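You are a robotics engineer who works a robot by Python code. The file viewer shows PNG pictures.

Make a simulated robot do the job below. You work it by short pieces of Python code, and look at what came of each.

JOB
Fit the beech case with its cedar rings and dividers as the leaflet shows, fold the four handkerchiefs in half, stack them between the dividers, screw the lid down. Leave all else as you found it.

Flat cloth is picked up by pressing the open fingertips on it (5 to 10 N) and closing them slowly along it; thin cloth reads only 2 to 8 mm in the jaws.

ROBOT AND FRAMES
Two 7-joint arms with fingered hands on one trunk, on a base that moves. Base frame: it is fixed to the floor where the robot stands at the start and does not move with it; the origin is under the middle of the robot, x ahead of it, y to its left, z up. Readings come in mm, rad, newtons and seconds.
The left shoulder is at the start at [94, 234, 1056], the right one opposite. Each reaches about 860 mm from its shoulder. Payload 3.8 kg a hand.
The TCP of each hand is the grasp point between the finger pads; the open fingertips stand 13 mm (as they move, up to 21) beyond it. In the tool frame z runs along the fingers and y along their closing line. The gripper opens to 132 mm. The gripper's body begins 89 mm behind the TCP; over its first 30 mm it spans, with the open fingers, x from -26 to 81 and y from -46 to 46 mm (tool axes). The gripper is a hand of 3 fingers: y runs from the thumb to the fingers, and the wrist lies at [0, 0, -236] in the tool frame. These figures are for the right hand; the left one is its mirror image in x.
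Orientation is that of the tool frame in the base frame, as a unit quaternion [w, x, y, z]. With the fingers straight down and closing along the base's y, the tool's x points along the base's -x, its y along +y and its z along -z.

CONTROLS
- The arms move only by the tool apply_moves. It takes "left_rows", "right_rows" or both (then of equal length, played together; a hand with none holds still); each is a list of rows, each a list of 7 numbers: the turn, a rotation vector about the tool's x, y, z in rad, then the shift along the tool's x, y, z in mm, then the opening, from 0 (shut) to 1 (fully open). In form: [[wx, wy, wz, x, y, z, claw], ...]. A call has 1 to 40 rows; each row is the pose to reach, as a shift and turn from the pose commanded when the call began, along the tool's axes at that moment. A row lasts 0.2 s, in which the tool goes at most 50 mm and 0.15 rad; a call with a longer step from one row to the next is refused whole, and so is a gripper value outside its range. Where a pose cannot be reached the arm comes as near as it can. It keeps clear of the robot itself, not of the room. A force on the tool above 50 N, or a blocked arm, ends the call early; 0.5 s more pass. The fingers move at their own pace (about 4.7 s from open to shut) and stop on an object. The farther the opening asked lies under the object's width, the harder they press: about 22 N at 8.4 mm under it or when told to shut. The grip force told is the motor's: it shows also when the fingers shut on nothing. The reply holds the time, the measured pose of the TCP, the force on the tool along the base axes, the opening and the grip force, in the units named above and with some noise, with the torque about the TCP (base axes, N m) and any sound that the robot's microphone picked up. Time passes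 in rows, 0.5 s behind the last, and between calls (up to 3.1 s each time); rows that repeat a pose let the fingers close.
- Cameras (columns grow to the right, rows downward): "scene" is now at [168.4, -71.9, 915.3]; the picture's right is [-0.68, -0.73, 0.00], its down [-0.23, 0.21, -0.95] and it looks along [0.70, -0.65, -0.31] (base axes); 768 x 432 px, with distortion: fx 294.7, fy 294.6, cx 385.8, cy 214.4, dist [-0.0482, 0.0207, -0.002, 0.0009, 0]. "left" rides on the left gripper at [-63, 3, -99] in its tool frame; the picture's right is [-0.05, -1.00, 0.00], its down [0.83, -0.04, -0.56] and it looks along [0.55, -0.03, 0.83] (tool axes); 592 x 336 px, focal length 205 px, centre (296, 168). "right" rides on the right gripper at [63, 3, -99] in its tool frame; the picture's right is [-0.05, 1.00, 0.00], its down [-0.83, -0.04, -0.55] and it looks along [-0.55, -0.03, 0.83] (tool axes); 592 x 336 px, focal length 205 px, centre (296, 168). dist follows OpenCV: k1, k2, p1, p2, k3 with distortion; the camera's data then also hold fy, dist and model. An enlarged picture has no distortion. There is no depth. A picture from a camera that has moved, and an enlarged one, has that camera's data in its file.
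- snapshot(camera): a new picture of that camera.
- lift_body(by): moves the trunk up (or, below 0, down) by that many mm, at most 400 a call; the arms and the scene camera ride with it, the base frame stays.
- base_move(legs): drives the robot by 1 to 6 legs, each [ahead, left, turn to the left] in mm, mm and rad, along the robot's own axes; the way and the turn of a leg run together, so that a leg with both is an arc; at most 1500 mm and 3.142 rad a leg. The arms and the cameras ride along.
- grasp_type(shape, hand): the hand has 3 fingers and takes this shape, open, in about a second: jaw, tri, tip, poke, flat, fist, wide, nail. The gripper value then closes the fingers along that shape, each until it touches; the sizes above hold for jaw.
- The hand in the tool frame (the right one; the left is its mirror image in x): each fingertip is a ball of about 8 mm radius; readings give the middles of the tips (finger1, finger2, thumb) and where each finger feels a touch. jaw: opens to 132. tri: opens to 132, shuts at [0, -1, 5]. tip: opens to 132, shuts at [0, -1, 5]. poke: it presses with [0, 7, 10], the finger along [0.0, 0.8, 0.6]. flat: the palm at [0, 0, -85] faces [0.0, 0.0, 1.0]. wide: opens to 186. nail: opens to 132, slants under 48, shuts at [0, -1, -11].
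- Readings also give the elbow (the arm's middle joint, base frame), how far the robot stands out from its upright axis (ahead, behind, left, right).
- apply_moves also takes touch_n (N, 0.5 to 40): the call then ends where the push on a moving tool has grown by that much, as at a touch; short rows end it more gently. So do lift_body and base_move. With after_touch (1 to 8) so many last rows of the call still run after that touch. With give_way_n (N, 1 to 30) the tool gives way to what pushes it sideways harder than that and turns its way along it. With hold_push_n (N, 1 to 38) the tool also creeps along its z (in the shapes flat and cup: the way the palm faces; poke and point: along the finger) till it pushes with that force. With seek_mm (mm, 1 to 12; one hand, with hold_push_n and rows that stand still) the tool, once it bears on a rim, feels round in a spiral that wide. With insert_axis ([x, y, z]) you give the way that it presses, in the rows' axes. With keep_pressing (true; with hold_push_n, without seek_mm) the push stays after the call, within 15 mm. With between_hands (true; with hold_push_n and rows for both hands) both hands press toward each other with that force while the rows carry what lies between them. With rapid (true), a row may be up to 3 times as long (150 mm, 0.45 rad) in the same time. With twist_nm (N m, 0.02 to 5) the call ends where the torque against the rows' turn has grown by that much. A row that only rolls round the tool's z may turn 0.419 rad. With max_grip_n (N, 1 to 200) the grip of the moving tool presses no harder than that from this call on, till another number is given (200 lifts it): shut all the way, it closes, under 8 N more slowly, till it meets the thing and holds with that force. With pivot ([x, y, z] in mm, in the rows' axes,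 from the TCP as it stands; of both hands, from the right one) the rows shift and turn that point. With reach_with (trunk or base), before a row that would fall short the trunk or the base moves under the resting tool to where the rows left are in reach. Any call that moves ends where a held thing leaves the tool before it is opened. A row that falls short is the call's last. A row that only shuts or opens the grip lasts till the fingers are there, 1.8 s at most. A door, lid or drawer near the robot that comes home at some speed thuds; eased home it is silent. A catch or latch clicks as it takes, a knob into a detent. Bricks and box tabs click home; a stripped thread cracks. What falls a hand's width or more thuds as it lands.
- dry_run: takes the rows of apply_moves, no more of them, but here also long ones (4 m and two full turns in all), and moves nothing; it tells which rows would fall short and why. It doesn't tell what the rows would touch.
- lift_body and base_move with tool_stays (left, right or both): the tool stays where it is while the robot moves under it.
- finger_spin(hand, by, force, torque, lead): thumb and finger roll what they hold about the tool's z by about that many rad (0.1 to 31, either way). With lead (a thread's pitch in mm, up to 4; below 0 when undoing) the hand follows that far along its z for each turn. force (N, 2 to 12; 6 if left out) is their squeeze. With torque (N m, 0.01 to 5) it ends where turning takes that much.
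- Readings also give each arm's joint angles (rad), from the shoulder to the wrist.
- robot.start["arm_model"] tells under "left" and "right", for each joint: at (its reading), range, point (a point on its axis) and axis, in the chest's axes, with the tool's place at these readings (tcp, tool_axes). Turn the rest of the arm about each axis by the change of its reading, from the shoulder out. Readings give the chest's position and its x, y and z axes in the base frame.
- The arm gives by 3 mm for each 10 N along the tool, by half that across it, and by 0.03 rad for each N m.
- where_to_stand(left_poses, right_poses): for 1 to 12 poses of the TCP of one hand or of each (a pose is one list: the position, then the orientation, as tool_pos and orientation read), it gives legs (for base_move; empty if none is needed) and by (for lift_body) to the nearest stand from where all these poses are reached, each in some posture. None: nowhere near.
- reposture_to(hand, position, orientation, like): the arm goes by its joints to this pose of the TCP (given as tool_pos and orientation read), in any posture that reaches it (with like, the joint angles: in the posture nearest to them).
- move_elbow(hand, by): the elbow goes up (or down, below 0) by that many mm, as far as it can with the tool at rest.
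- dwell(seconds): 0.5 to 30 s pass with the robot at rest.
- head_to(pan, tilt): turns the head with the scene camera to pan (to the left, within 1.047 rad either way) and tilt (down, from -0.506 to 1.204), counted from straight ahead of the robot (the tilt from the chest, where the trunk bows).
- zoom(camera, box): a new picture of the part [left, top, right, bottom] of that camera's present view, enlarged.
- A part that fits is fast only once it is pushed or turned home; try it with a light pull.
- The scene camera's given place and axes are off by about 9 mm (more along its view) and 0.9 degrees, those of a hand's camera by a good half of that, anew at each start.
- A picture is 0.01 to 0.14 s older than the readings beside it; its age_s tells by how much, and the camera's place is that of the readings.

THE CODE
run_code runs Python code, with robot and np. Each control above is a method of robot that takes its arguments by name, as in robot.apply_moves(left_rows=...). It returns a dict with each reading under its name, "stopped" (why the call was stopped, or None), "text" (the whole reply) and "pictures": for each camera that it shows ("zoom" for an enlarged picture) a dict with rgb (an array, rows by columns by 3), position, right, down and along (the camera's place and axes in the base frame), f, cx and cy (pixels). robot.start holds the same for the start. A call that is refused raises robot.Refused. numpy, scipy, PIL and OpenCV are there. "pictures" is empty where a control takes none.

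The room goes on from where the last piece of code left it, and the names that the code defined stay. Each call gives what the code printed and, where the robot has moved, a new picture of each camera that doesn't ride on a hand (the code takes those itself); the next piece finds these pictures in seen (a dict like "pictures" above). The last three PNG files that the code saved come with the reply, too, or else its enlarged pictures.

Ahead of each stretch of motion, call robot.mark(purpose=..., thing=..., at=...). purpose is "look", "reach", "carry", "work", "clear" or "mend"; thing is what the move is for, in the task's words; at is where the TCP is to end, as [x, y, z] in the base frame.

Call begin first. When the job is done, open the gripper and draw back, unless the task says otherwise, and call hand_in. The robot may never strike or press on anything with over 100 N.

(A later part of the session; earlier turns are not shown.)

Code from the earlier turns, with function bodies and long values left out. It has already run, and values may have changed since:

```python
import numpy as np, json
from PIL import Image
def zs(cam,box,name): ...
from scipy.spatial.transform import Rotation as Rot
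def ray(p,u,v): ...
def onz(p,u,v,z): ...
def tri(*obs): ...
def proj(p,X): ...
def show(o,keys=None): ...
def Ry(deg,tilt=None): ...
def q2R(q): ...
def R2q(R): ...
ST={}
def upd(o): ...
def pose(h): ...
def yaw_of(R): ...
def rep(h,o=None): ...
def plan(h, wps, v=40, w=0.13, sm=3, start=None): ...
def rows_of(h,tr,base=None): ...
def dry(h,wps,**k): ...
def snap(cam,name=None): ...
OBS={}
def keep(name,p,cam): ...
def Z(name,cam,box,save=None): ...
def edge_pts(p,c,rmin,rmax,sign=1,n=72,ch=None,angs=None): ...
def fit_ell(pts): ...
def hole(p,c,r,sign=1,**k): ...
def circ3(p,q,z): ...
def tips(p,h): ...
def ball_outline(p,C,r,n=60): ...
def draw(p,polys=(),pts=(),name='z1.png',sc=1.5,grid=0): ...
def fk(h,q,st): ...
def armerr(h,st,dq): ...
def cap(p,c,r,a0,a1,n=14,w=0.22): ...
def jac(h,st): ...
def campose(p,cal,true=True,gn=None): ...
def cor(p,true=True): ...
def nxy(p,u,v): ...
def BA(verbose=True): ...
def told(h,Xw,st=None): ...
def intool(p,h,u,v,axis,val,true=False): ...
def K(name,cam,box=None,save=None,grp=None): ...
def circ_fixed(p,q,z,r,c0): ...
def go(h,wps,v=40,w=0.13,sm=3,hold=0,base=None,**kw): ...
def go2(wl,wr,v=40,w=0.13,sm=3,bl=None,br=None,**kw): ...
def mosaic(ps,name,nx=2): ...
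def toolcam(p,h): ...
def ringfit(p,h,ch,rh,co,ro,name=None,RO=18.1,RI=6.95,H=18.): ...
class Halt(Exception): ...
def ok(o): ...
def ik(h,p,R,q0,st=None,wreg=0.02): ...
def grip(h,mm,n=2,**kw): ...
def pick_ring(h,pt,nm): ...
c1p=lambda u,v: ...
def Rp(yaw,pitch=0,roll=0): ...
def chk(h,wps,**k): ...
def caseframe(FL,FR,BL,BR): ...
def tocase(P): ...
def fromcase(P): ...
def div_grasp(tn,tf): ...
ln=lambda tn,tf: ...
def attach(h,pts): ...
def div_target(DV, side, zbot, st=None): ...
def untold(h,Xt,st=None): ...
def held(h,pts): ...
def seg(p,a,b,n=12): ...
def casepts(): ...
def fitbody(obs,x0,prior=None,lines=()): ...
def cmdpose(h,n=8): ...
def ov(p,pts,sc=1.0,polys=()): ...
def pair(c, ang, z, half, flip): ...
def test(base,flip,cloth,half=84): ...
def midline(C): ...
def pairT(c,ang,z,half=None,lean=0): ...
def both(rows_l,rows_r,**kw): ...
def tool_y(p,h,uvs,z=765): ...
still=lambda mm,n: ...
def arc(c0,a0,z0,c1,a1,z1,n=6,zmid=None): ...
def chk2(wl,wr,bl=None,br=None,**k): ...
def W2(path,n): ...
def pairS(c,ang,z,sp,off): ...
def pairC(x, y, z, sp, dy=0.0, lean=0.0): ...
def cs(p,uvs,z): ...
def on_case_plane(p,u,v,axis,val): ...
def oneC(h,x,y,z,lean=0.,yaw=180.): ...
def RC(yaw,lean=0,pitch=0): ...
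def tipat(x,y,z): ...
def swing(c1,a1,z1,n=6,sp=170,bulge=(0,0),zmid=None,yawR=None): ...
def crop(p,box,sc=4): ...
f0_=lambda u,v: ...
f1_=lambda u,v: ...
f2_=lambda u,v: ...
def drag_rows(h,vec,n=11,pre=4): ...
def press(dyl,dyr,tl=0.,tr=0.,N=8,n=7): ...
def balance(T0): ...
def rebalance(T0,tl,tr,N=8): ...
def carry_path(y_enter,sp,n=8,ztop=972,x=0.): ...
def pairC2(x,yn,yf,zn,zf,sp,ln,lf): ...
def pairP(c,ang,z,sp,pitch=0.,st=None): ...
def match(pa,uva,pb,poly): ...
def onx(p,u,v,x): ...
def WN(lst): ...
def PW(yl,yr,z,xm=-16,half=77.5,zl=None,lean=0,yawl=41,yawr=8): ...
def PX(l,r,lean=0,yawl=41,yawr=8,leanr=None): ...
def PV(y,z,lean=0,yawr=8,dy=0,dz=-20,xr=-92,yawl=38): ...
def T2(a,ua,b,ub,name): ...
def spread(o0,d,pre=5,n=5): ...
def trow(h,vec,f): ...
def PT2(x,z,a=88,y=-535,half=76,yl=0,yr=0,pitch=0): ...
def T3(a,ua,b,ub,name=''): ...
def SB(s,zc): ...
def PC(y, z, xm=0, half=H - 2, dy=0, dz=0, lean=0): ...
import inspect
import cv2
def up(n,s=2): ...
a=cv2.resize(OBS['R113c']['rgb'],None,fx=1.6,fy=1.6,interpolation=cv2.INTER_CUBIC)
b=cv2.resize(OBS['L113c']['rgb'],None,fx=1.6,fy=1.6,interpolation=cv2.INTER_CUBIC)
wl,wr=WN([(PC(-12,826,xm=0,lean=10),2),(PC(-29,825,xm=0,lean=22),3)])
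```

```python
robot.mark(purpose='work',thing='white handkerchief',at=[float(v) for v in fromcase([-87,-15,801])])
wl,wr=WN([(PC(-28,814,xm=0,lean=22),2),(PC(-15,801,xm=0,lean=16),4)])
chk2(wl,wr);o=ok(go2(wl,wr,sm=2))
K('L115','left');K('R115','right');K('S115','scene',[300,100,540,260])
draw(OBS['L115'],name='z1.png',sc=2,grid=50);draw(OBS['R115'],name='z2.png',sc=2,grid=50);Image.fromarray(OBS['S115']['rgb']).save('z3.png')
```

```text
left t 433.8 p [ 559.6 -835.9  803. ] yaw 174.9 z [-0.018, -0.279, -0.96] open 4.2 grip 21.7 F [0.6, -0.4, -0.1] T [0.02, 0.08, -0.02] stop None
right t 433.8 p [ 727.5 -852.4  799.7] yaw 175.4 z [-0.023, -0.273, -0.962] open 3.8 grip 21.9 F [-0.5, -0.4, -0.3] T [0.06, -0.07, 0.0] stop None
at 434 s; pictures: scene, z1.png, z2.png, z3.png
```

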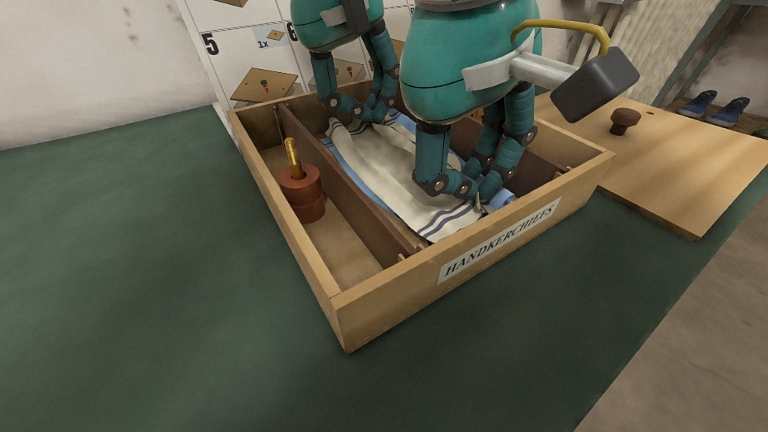

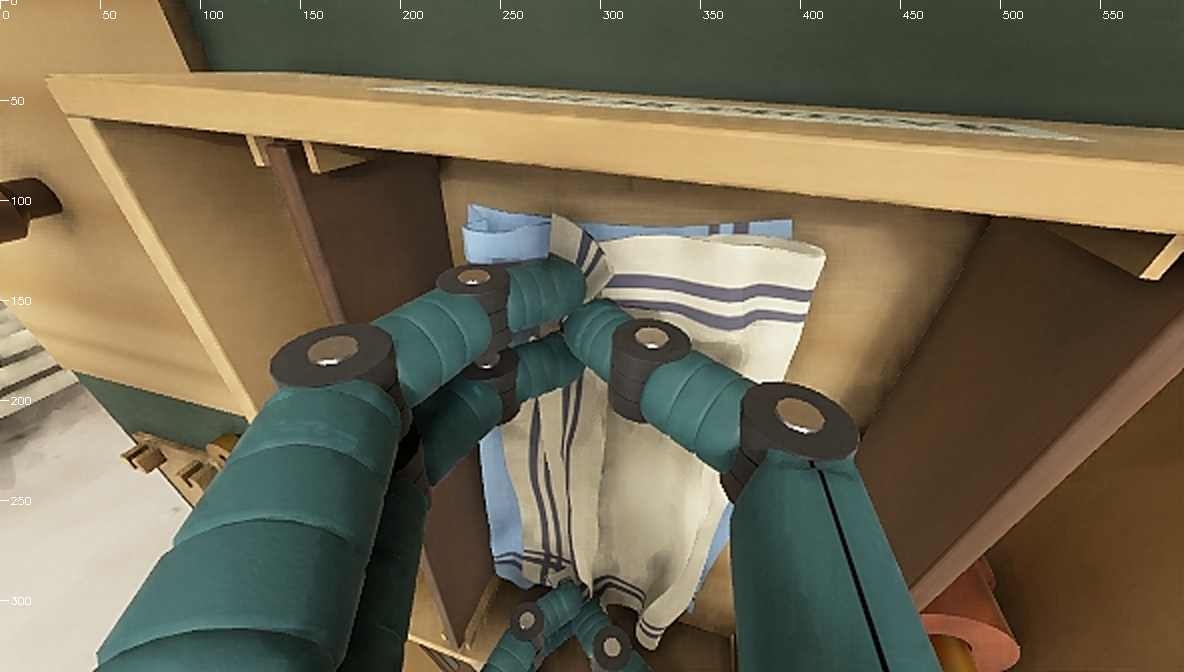

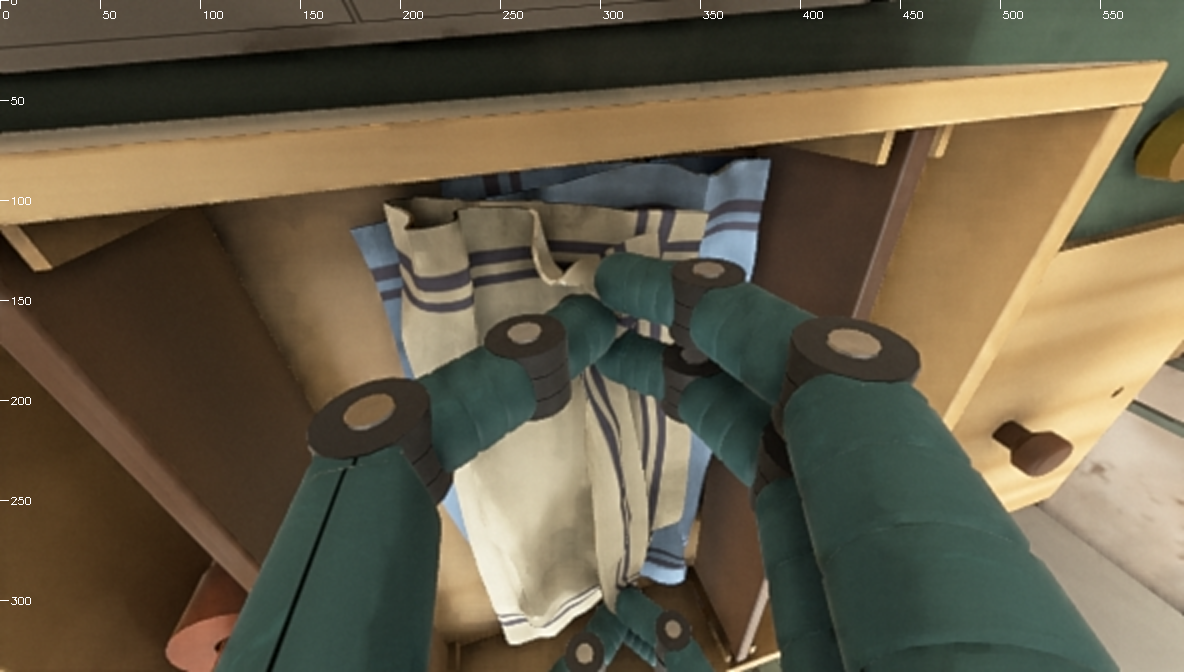

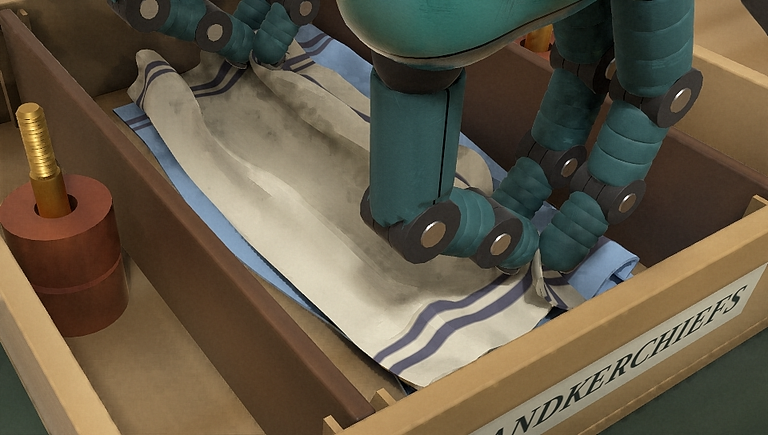

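```python
robot.mark(purpose='work',thing='white handkerchief',at=[float(v) for v in fromcase([-87,-22,799])])
wl,wr=WN([(PC(-24,799,xm=0,lean=16,dy=-4),3)])
chk2(wl,wr);o=ok(go2(wl,wr,sm=2))
K('L116','left');K('R116','right');K('S116','scene',[300,100,540,260])
draw(OBS['L116'],name='z1.png',sc=2,grid=50);draw(OBS['R116'],name='z2.png',sc=2,grid=50);Image.fromarray(OBS['S116']['rgb']).save('z3.png')
```

```text
left t 435.1 p [ 559.2 -842.5  800.3] yaw 175.5 z [-0.021, -0.275, -0.961] open 4.2 grip 22.0 F [0.6, -0.1, -0.2] T [-0.02, 0.06, -0.01] stop None
right t 435.1 p [ 726.9 -861.5  796.7] yaw 175.5 z [-0.025, -0.272, -0.962] open 3.8 grip 21.5 F [-0.7, 0.0, -0.4] T [0.01, -0.07, 0.02] stop None
at 435 s; pictures: scene, z1.png, z2.png, z3.png
```

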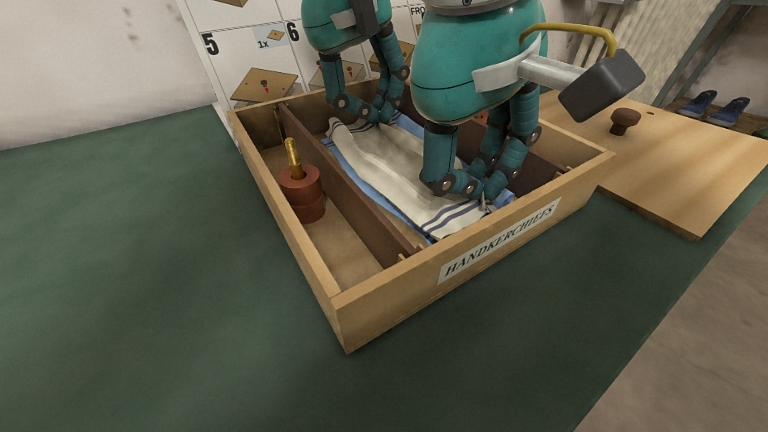

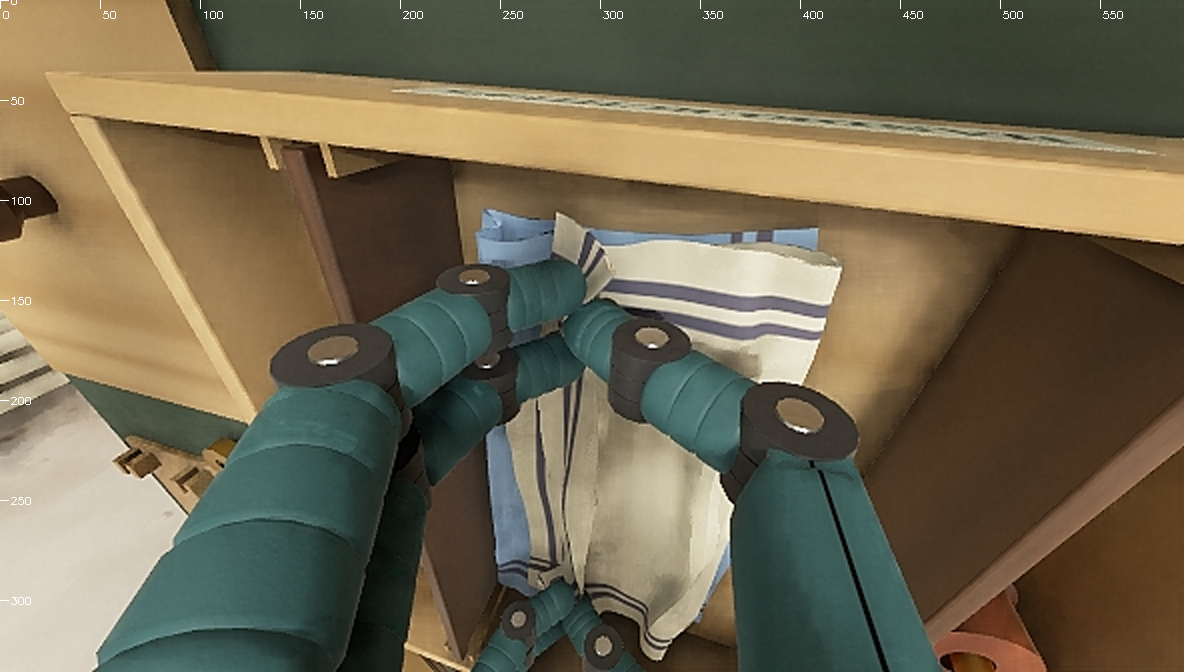

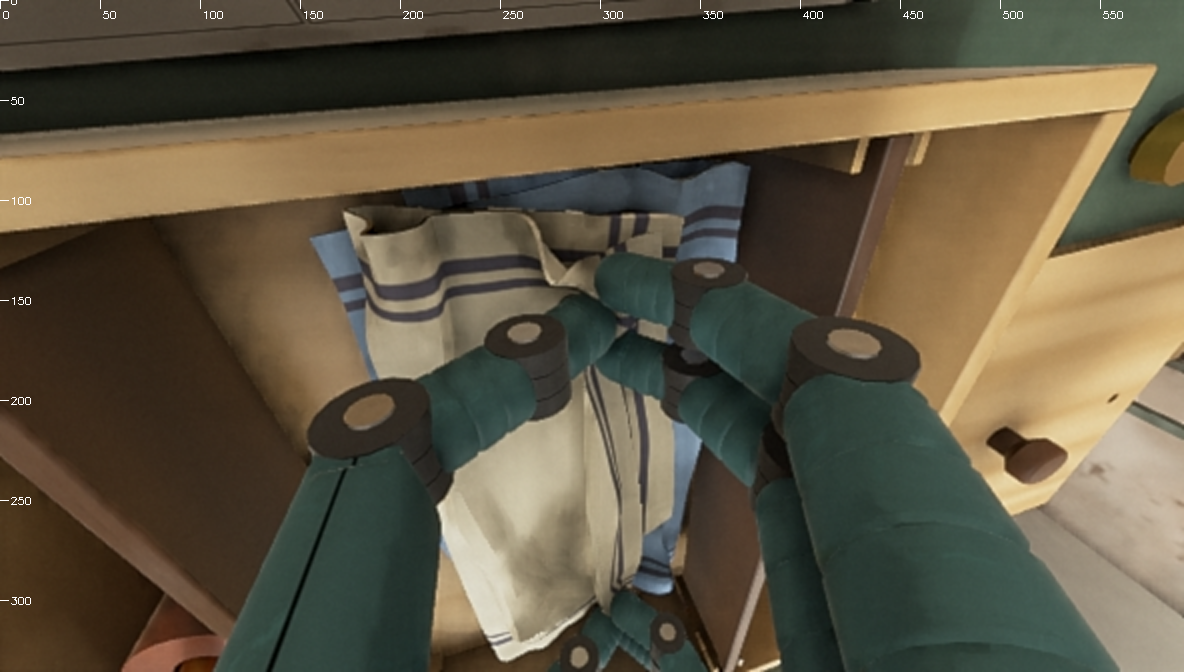

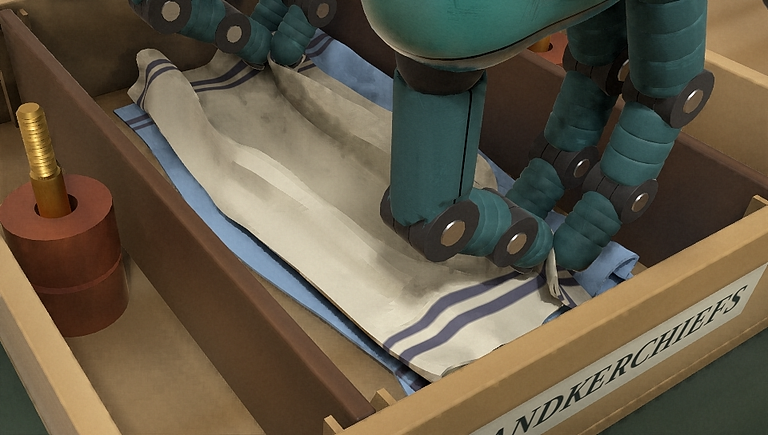

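```python
robot.mark(purpose='clear',thing='white handkerchief',at=[float(v) for v in fromcase([-87,-20,880])])
wl,wr=WN([(PC(-24,801,xm=0,lean=12,dy=-4),5)])
for w in wl+wr: w['o']=26
o=ok(go2(wl,wr,sm=1))
K('L117','left');K('R117','right')
wl,wr=WN([(PC(-24,830,xm=0,lean=6,dy=-4),3),(PC(-15,885,xm=0,lean=0,dy=0),3)])
for w in wl+wr: w['o']=34
o=ok(go2(wl,wr,sm=2))
K('L118','left');K('R118','right');K('S118','scene',[300,100,540,260])
mosaic([OBS['L117'],OBS['R117'],OBS['L118'],OBS['R118']],'z1.png');Image.fromarray(OBS['S118']['rgb']).save('z3.png')
```

```text
left t 436.7 p [ 559.  -843.   802.3] yaw 175.5 z [-0.02, -0.206, -0.978] open 27.6 grip 0.0 F [0.4, -0.1, -0.5] T [-0.03, 0.08, 0.0] stop None
right t 436.7 p [ 726.6 -862.9  798.7] yaw 174.9 z [-0.017, -0.212, -0.977] open 28.3 grip 0.0 F [-0.5, -0.1, -0.3] T [0.02, -0.1, 0.02] stop None
left t 438.7 p [ 559.6 -835.5  886.6] yaw 175.0 z [0.002, 0.002, -1.0] open 35.0 grip 0.1 F [0.4, -0.5, -0.5] T [0.05, 0.07, 0.0] stop None
right t 438.7 p [ 728.6 -852.1  883.8] yaw 175.2 z [0.0, 0.006, -1.0] open 36.0 grip 0.0 F [-0.3, -0.3, -0.4] T [0.07, -0.07, -0.01] stop None
at 439 s; pictures: scene, z1.png, z3.png
```

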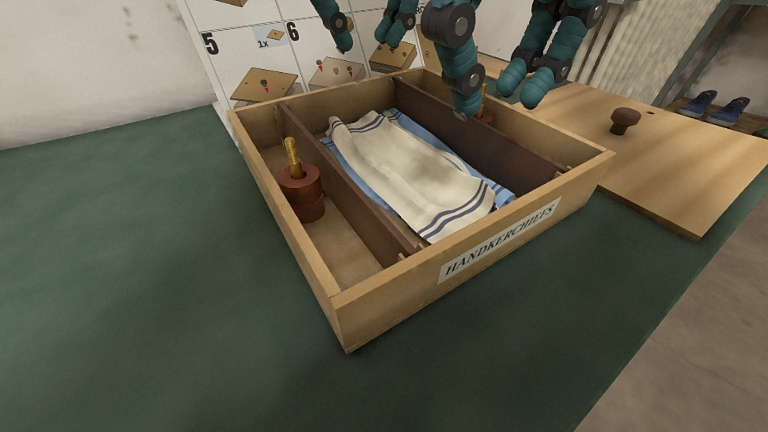

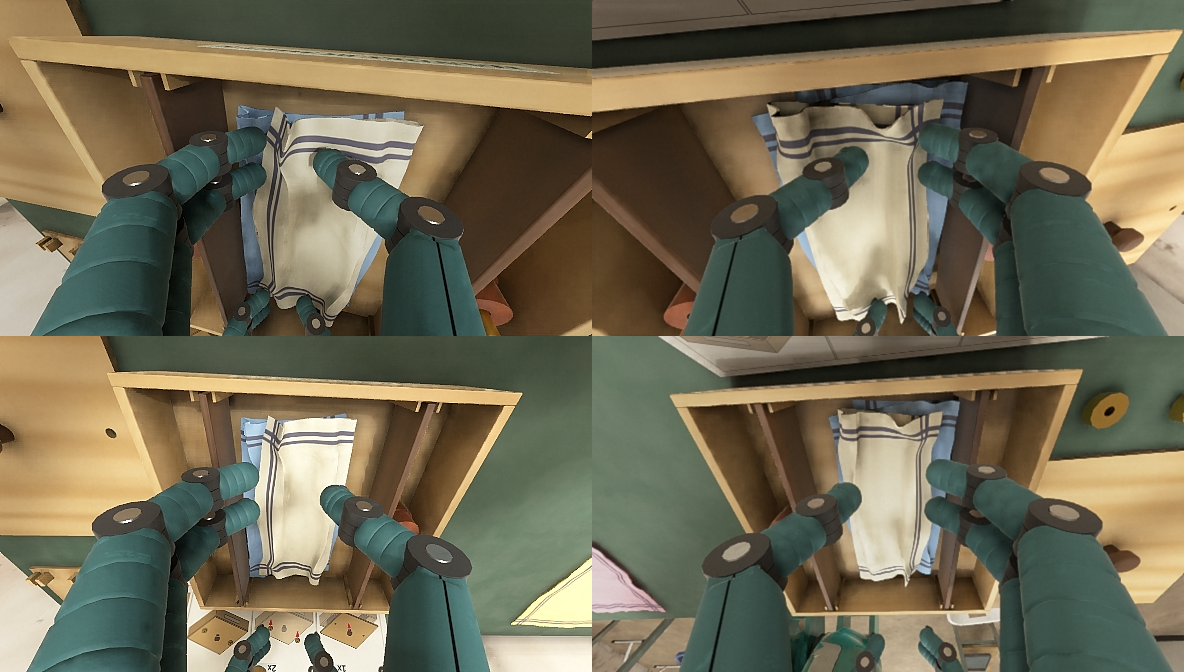

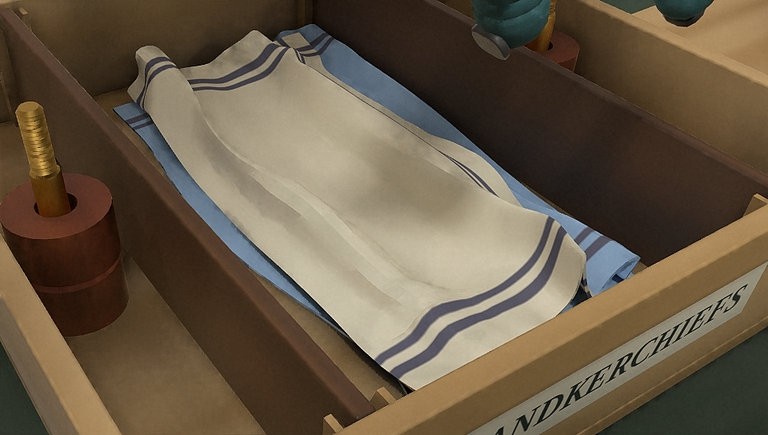

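```python
K('L118a','left',[225,60,375,150],grp='L118');K('R118a','right',[225,50,385,145],grp='R118')
K('L118b','left',[230,180,360,260],grp='L118');K('R118b','right',[240,180,370,260],grp='R118')
mosaic([OBS['L118a'],OBS['R118a'],OBS['L118b'],OBS['R118b']],'z1.png')
K('S118a','scene',[310,95,430,175],save='z2.png',grp='S118');K('S118b','scene',[410,165,530,250],save='z3.png',grp='S118')
```

```text
at 439 s; pictures: z1.png, z2.png, z3.png
```

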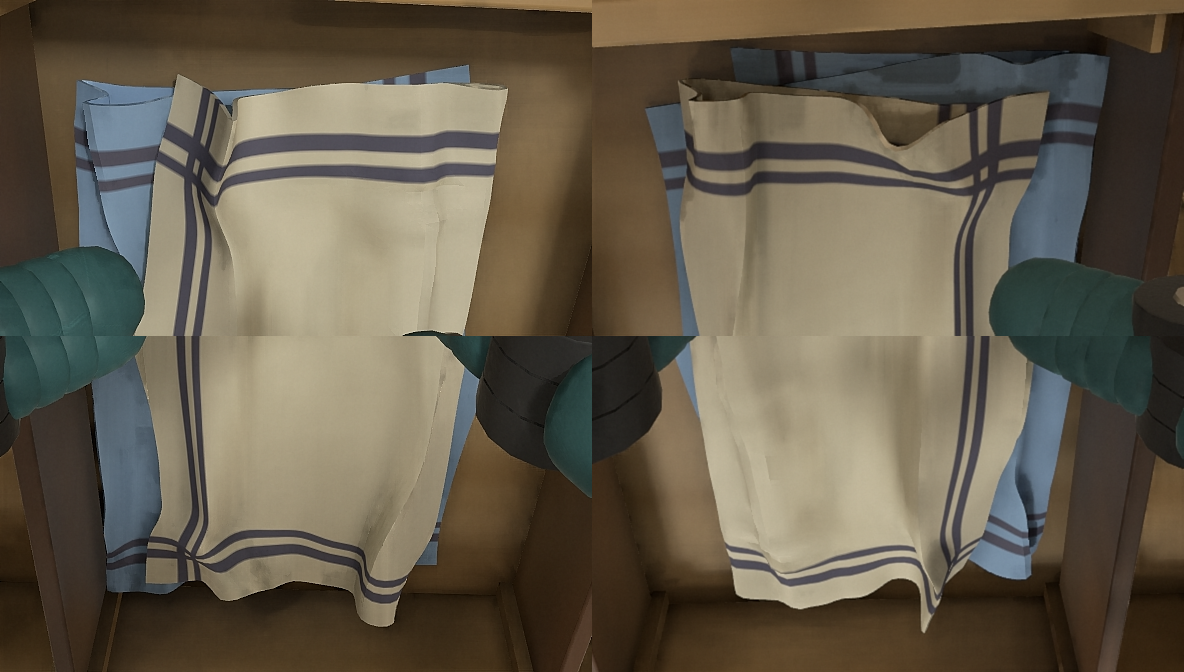

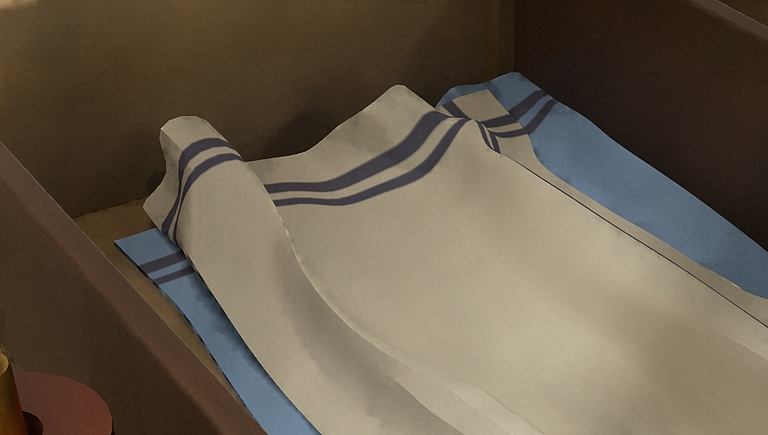

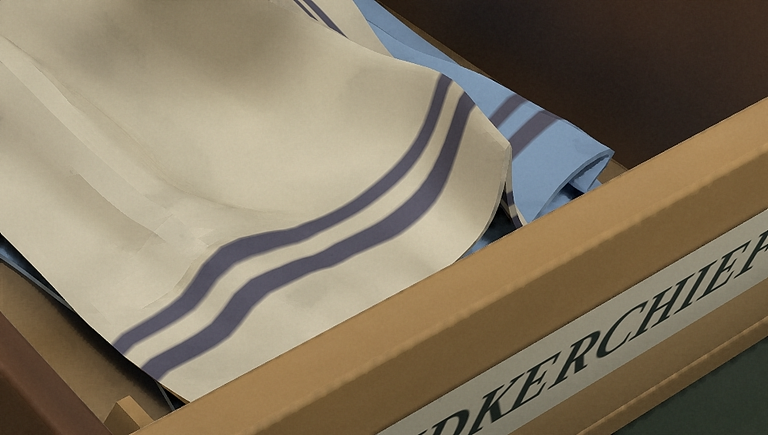

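```python
T2(OBS['R118a'],(679-592,81),OBS['S118a'],(145,207),'crease far low?')
T2(OBS['R118a'],(692-592,98),OBS['S118a'],(168,122),'far wrinkle top')
T2(OBS['L118b'],(375,627-336),OBS['S118a'],(185,117),'far wrinkle top2')
T2(OBS['R118a'],(1048-592,93),OBS['S118a'],(487,90),'far upper corner')
T2(OBS['L118b'],(147,583-336),OBS['R118a'],(1048-592,93),'far upper corner')
T2(OBS['L118a'],(178,75),OBS['S118b'],(522,226),'near upper corner')
T2(OBS['R118b'],(924-592,631-336),OBS['S118b'],(511,152),'near ridge')
T2(OBS['L118a'],(507,88),OBS['R118b'],(736-592,596-336),'near crease')
T2(OBS['R118a'],(895-592,147),OBS['S118a'],(398,86),'far ridge')
```

```text
crease far low? [118.6  32.8 773.8] [1.9, 1.9]
far wrinkle top [117.3  25.  794.1] [1.4, 1.4]
far wrinkle top2 [113.5  23.8 797. ] [0.4, 0.4]
far upper corner [112.3 -61.4 783.3] [1.8, 1.8]
far upper corner [111.7 -59.5 783.8] [3.2, 3.2]
near upper corner [-108.4  -36.2  780. ] [1.6, 1.6]
near ridge [-106.9  -26.6  802.5] [1.5, 1.5]
near crease [-111.6   39.9  785.4] [2.1, 2.1]
far ridge [102.7 -25.6 795.9] [1.6, 1.6]
at 439 s; pictures: none, as the robot has not moved
```

```python
print(OBS['S118']['position'])
robot.mark(purpose='reach',thing='pink handkerchief',at=[678,-190,900])
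lst=[(PT2(645,915,a=170,y=-825,half=87),2),(PT2(655,925,a=130,y=-660,half=88),7),(PT2(667,900,a=85,y=-475,half=89),7)]
wl,wr=WN(lst)
for w in wl+wr: w['o']=46
chk2(wl,wr);o=ok(go2(wl,wr,sm=3))
o=upd(robot.head_to(pan=0.35,tilt=0.75))
o=ok(upd(robot.base_move(legs=[[0,197,0]])));print(ST['robot x, y, heading']);rep('left');rep('right')
K('L120','left');K('R120','right');K('S120','scene')
draw(OBS['L120'],name='z1.png',sc=2,grid=50);draw(OBS['R120'],name='z2.png',sc=2,grid=50)
```

```text
[ 441.6 -654.1  963.4]
left t 443.0 p [ 675.6 -385.1  901.7] yaw 85.2 z [0.004, 0.001, -1.0] open 46.2 grip 0.1 F [0.5, -0.4, -0.5] T [0.03, 0.08, 0.01] stop None
right t 443.0 p [ 656.9 -564.7  897.6] yaw 85.2 z [0.003, -0.006, -1.0] open 47.2 grip 0.0 F [-0.2, -0.2, -0.1] T [0.05, -0.04, 0.0] stop None
[266.4, -398.9, 0.003]
left t 446.9 p [ 674.7 -182.7  901.3] yaw 85.5 z [0.006, -0.003, -1.0] open 46.2 grip 0.0 F [0.4, -0.1, -0.3] T [-0.01, 0.08, 0.0] stop None
right t 446.9 p [ 656.6 -362.   897.5] yaw 85.5 z [0.004, -0.007, -1.0] open 47.2 grip 0.1 F [-0.2, -0.2, 0.0] T [0.06, -0.05, -0.01] stop None
at 447 s; pictures: scene, z1.png, z2.png
```

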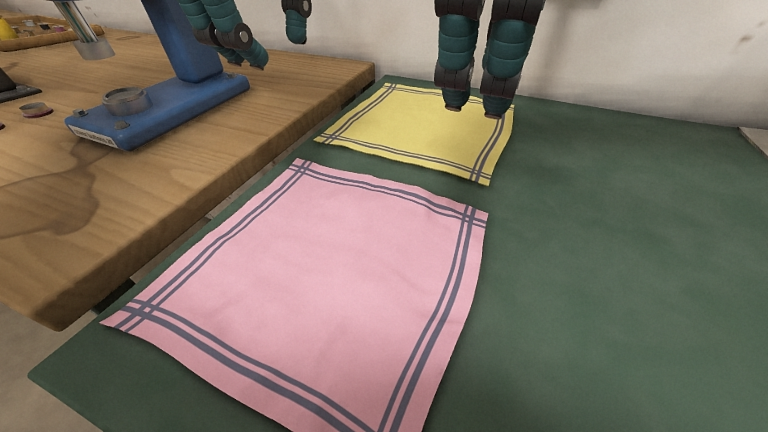

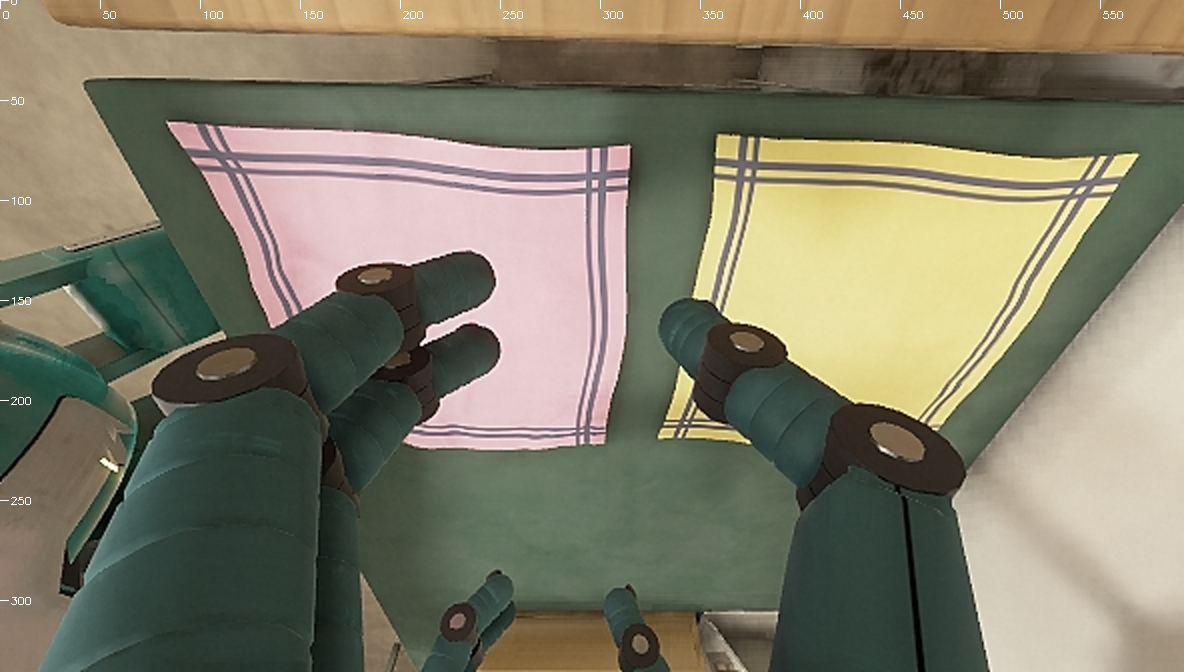

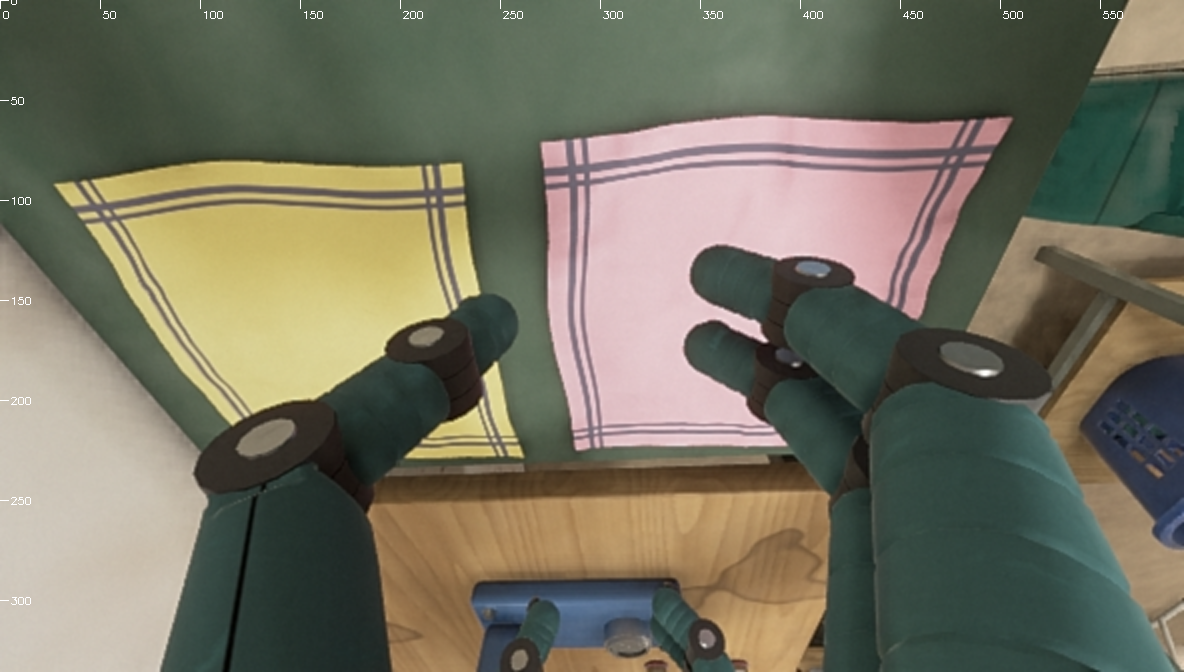

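```python
L,R,S=OBS['L120'],OBS['R120'],OBS['S120']
pFL=T3(L,(315.5,72.5),R,(288,225),'pink far left');pFR=T3(L,(302.5,221.5),R,(270.5,71),'pink far right')
T3(L,(315.5,72.5),S,(297,158),'pink far left S');T3(R,(270.5,71),S,(489,213),'pink far right S')
pNL=T3(L,(83,61),S,(99,322),'pink near left')
print('pink near right',onz(cor(R),506.5,58.5,762))
yNL=T3(L,(358.5,67),R,(261.5,229),'y near left');yNR=T3(L,(329,219),R,(230.5,81.5),'y near right')
print('y far', onz(cor(L),570,77,762),onz(cor(R),27,92,762))
for uv in [(314,100),(313,150),(307,190)]: print('pink far hem',onz(cor(L),*uv,762))
for uv in [(300,73),(250,72),(200,66)]: print('pink left side',onz(cor(L),*uv,762))
for uv in [(285,69),(320,64),(380,58)]: print('pink right side',onz(cor(R),*uv,762))
T3(L,(25,12),S,(57,331),'bench corner')
T3(R,(237,292),S,(249,82),'drill base corner')
T3(R,(338,291),S,(128,140),'drill base corner')
```

```text
pink far left [ 700.9 -161.2  762. ] [0.4, 0.4]
pink far right [ 683.9 -391.9  759.4] [0.1, 0.1]
pink far left S [ 700.6 -161.   765.3] [0.5, 0.5]
pink far right S [ 683.7 -391.1  763.6] [1.3, 1.3]
pink near left [ 470.2 -142.7  767. ] [0.6, 0.6]
pink near right [ 451.3 -372.9  762. ]
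y near left [ 745.8 -157.4  762.6] [1.0, 1.0]
y near right [ 728.4 -387.4  759.6] [0.2, 0.2]
y far [ 972.9 -174.5  762. ] [ 956.2 -406.6  762. ]
pink far hem [ 699.4 -189.6  762. ]
pink far hem [ 699.2 -253.6  762. ]
pink far hem [ 691.3 -320.9  762. ]
pink left side [ 684.2 -161.1  762. ]
pink left side [ 632.  -158.5  762. ]
pink left side [ 581.6 -151.2  762. ]
pink right side [ 668.5 -392.1  762. ]
pink right side [ 632.7 -392.   762. ]
pink right side [ 573.6 -389.5  762. ]
bench corner [ 451.1 -108.   764.7] [9.3, 9.3]
drill base corner [830.2   2.  788. ] [5.0, 5.0]
drill base corner [627.3   5.3 793.5] [4.6, 4.6]
at 447 s; pictures: none, as the robot has not moved
```

```python
def PIN(pl,pr,yaw,z):
    Rl=Ry(yaw)@Rot.from_rotvec([-0.025,0,0]).as_matrix();Rr=Ry(yaw)@Rot.from_rotvec([-0.018,0,0]).as_matrix()
    return (dict(p=told('left',np.array([*pl,z],float)),R=Rl),dict(p=told('right',np.array([*pr,z],float)),R=Rr))
pl,pr=(658.5,-185.7),(645.2,-366.2)
robot.mark(purpose='reach',thing='pink handkerchief',at=[658.5,-185.7,779])
wl,wr=WN([(PIN(pl,pr,85.8,800),3),(PIN(pl,pr,85.8,781),3)])
chk2(wl,wr);o=ok(go2(wl,wr,sm=2))
robot.mark(purpose='work',thing='pink handkerchief',at=[658.5,-185.7,777])
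o=ok(both(still(46,5),still(46,5),hold_push_n=7))
print(ST['left_touch'],ST['right_touch']);print(ST['left_fingertips'],ST['right_fingertips'])
K('L121','left');K('R121','right');K('S121','scene',[240,100,560,280])
mosaic([OBS['L121'],OBS['R121']],'z1.png');Image.fromarray(OBS['S121']['rgb']).save('z3.png')
```

```text
left t 449.1 p [ 658.8 -184.6  780.9] yaw 86.0 z [-0.023, 0.004, -1.0] open 46.2 grip 0.0 F [0.4, -0.2, -0.3] T [0.01, 0.07, 0.01] stop None
right t 449.1 p [ 643.3 -368.8  779. ] yaw 85.5 z [-0.021, 0.002, -1.0] open 47.2 grip 0.1 F [-0.1, -0.1, 0.0] T [0.03, -0.04, 0.0] stop None
left t 450.6 p [ 659.  -184.6  773.1] yaw 86.0 z [-0.015, 0.008, -1.0] open 46.2 grip 0.0 F [-0.3, 1.9, 11.2] T [0.08, -0.08, 0.05] stop None
right t 450.6 p [ 643.4 -368.3  770.9] yaw 85.5 z [-0.015, 0.005, -1.0] open 47.2 grip 0.0 F [0.5, -1.8, 10.6] T [-0.01, -0.23, 0.0] stop None
    {'left_mean force': [0.25, 0.51, 3.91], 'right_mean force': [0.12, -0.85, 3.47]}
[[-12.1, 2.1, 10.2], None, None] [None, None, [2.9, -28.3, 14.2]]
[[-12.2, 30.8, 5.6], [12.2, 30.8, 5.3], [-0.2, -31.5, 3.6]] [[11.8, 30.9, 4.5], [-12.4, 32.1, 4.5], [0.3, -32.0, 4.0]]
at 451 s; pictures: scene, z1.png, z3.png
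```

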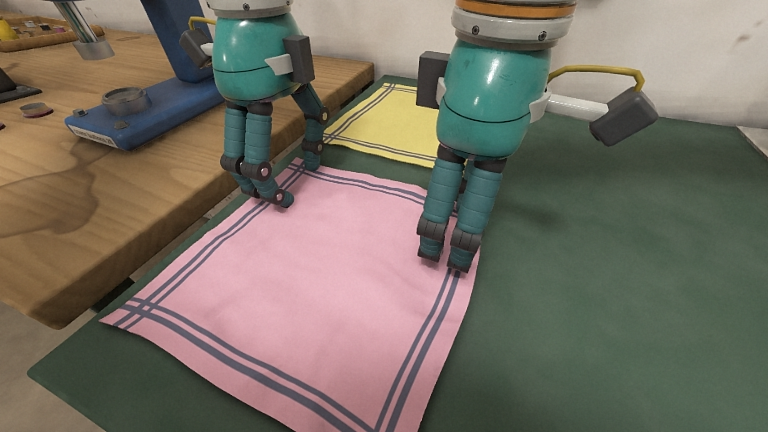

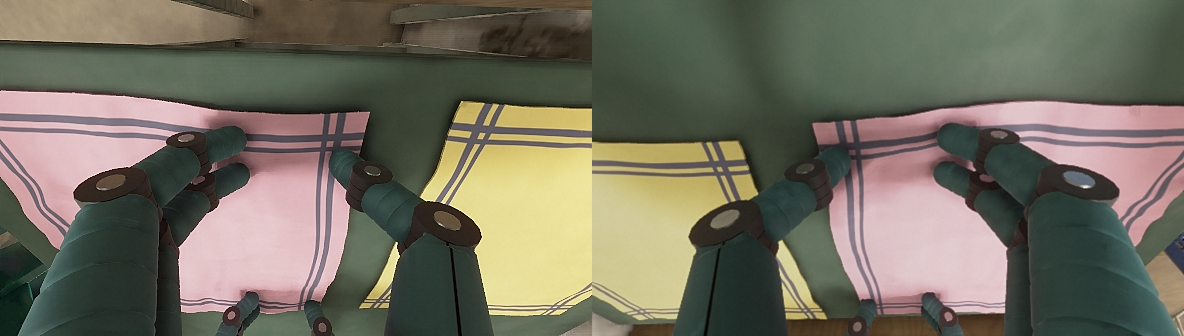

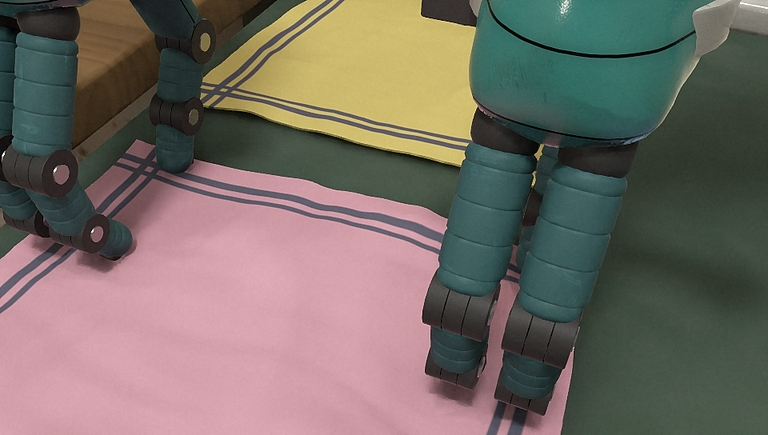

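```python
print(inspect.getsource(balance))
o=upd(robot.dry_run(left_rows=still(46,1))) if False else None
rows=[[0,0,0,0,0,0,max(46-4*k,0)/132] for k in range(1,13)]+still(0,3)
o=ok(both(rows,rows,hold_push_n=7))
print(ST['left_touch'],ST['right_touch']);print(ST['left_fingertips'],ST['right_fingertips'])
K('L122','left');K('R122','right');K('S122','scene',[240,100,560,280])
mosaic([OBS['L122'],OBS['R122']],'z1.png');Image.fromarray(OBS['S122']['rgb']).save('z3.png')
```

```text
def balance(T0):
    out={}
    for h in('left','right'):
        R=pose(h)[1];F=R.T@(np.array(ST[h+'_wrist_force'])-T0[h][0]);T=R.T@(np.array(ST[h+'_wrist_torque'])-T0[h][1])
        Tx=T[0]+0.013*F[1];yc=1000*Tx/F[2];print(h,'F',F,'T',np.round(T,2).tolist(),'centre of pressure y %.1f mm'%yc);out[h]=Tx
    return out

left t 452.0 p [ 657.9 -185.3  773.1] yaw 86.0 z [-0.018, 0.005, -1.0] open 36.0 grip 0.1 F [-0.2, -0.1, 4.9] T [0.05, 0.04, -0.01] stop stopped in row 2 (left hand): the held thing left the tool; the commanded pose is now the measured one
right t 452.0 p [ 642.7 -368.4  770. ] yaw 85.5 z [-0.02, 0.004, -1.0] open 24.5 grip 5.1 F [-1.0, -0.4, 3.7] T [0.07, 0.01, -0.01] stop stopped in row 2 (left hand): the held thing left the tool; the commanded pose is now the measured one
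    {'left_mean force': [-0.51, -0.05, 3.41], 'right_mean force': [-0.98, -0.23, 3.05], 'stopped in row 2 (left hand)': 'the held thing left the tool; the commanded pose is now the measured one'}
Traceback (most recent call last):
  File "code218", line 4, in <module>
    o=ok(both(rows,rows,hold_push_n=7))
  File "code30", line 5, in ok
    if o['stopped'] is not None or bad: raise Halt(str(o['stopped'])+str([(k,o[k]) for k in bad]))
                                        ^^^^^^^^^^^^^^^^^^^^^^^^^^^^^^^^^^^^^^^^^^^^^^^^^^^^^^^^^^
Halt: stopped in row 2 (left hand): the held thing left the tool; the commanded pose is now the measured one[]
at 452 s; pictures: scene
```

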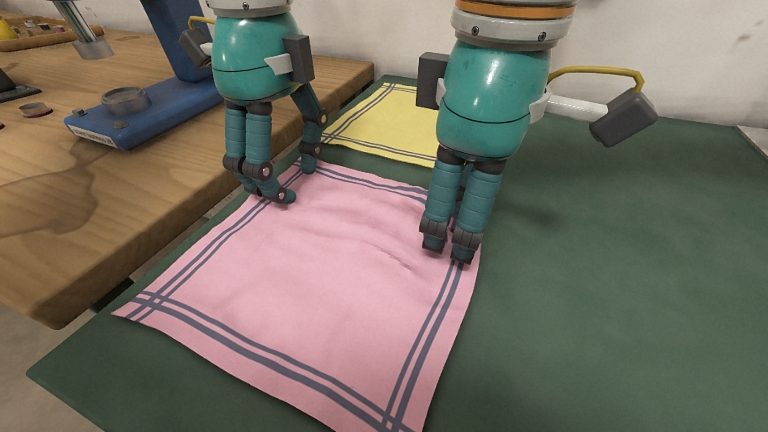

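```python
print(ST['left_touch'],ST['right_touch']);print(ST['left_fingertips'],ST['right_fingertips'])
K('L122','left');K('R122','right');K('S122','scene',[240,100,560,280])
mosaic([OBS['L122'],OBS['R122']],'z1.png');Image.fromarray(OBS['S122']['rgb']).save('z3.png')
```

```text
[[-12.1, 2.1, 10.2], None, None] [None, None, [2.9, -28.3, 14.2]]
[[-12.6, 26.2, 5.8], [12.0, 27.3, 5.6], [0.2, -25.2, 3.0]] [[11.7, 18.1, 3.8], [-11.7, 16.2, 4.1], [0.2, -16.8, 2.0]]
at 452 s; pictures: z1.png, z3.png
```

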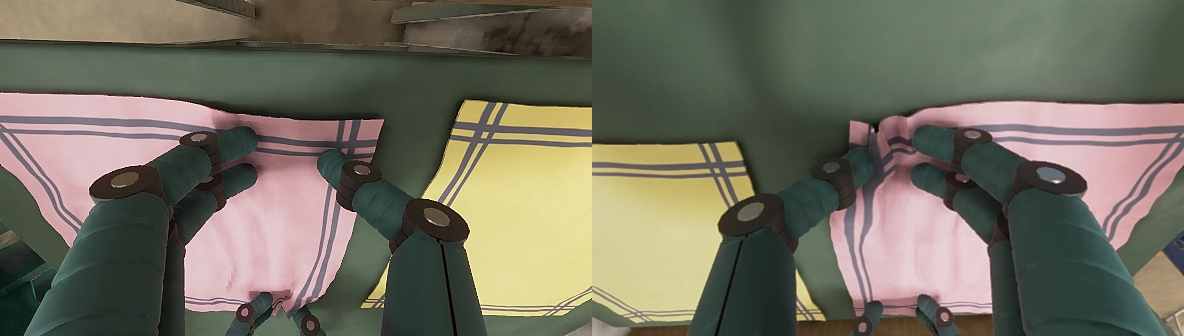

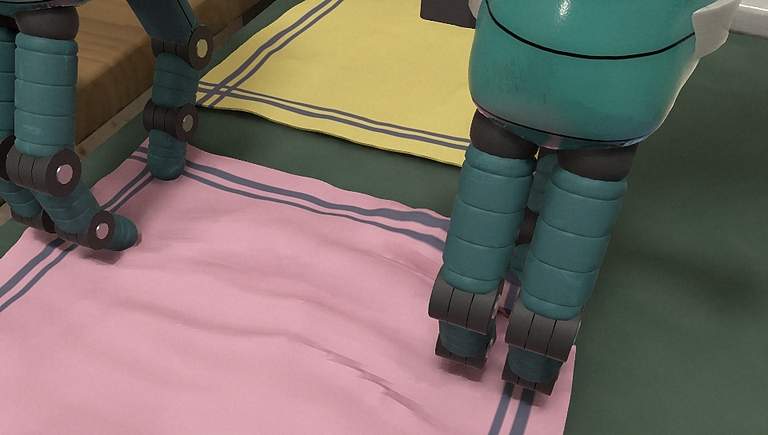

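```python
L=OBS['L122']
for uv in [(384,120),(376,155),(350,230),(300,121),(250,118)]: print(onz(cor(L),*uv,762))
print(untold('left',pose('left')[0]),untold('right',pose('right')[0]))
```

```text
[ 708.7 -167.6  762. ]
[ 708.5 -189.2  762. ]
[ 701.3 -256.   762. ]
[ 663.9 -167.4  762. ]
[ 637.  -165.3  762. ]
[ 657.3 -188.4  773.4] [ 643.9 -367.2  771.7]
at 452 s; pictures: none, as the robot has not moved
```

```python
robot.mark(purpose='mend',thing='pink handkerchief',at=[667.5,-191.5,774])
Rl=Ry(85)@Rot.from_rotvec([-0.045,0,0]).as_matrix()
p0=untold('left',pose('left')[0])
wl=[dict(p=told('left',p0+[1,0,7]),R=Rl,n=2,o=36),dict(p=told('left',np.array([667.5,-191.5,781])),R=Rl,n=2,o=46),dict(p=told('left',np.array([667.5,-191.5,776.5])),R=Rl,n=2,o=46)]
o=ok(go('left',wl,sm=1))
T0={'left':(np.array([0.4,-0.2,-0.3]),np.array([0.01,0.07,0.01])),'right':(np.array([-0.1,-0.1,0]),np.array([0.03,-0.04,0]))}
o=ok(both(still(46,5),still(24,5),hold_push_n=7))
balance(T0)
print(ST['left_fingertips'],ST['right_fingertips'])
K('L123','left');K('R123','right');K('S123','scene',[240,100,560,280])
mosaic([OBS['L123'],OBS['R123']],'z1.png');Image.fromarray(OBS['S123']['rgb']).save('z3.png')
```

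```text
left t 453.8 p [ 668.2 -187.7  774.6] yaw 84.9 z [-0.045, 0.005, -0.999] open 45.8 grip 0.1 F [0.1, -0.3, 0.9] T [0.02, 0.01, 0.0] stop None
left t 455.2 p [ 668.5 -187.8  773.6] yaw 85.0 z [-0.037, 0.004, -0.999] open 45.8 grip 0.2 F [-0.4, 1.4, 7.3] T [-0.02, -0.2, 0.06] stop None
right t 455.2 p [ 642.8 -367.9  771. ] yaw 85.5 z [-0.02, 0.004, -1.0] open 24.5 grip 0.1 F [-2.2, -1.3, 7.9] T [0.04, -0.09, 0.0] stop None
    {'left_mean force': [0.08, 1.06, 5.85], 'right_mean force': [-1.77, -1.38, 7.09]}
left F [-1.5  1.2 -7.6] T [0.27, 0.01, -0.05] centre of pressure y -38.0 mm
right F [ 1.3  2.2 -7.9] T [0.05, -0.01, -0.0] centre of pressure y -9.8 mm
[[-11.8, 30.7, 5.0], [12.1, 30.9, 5.5], [-0.2, -31.7, 3.9]] [[12.0, 18.0, 4.7], [-12.1, 19.0, 4.2], [0.0, -19.3, 2.7]]
at 455 s; pictures: scene, z1.png, z3.png
```

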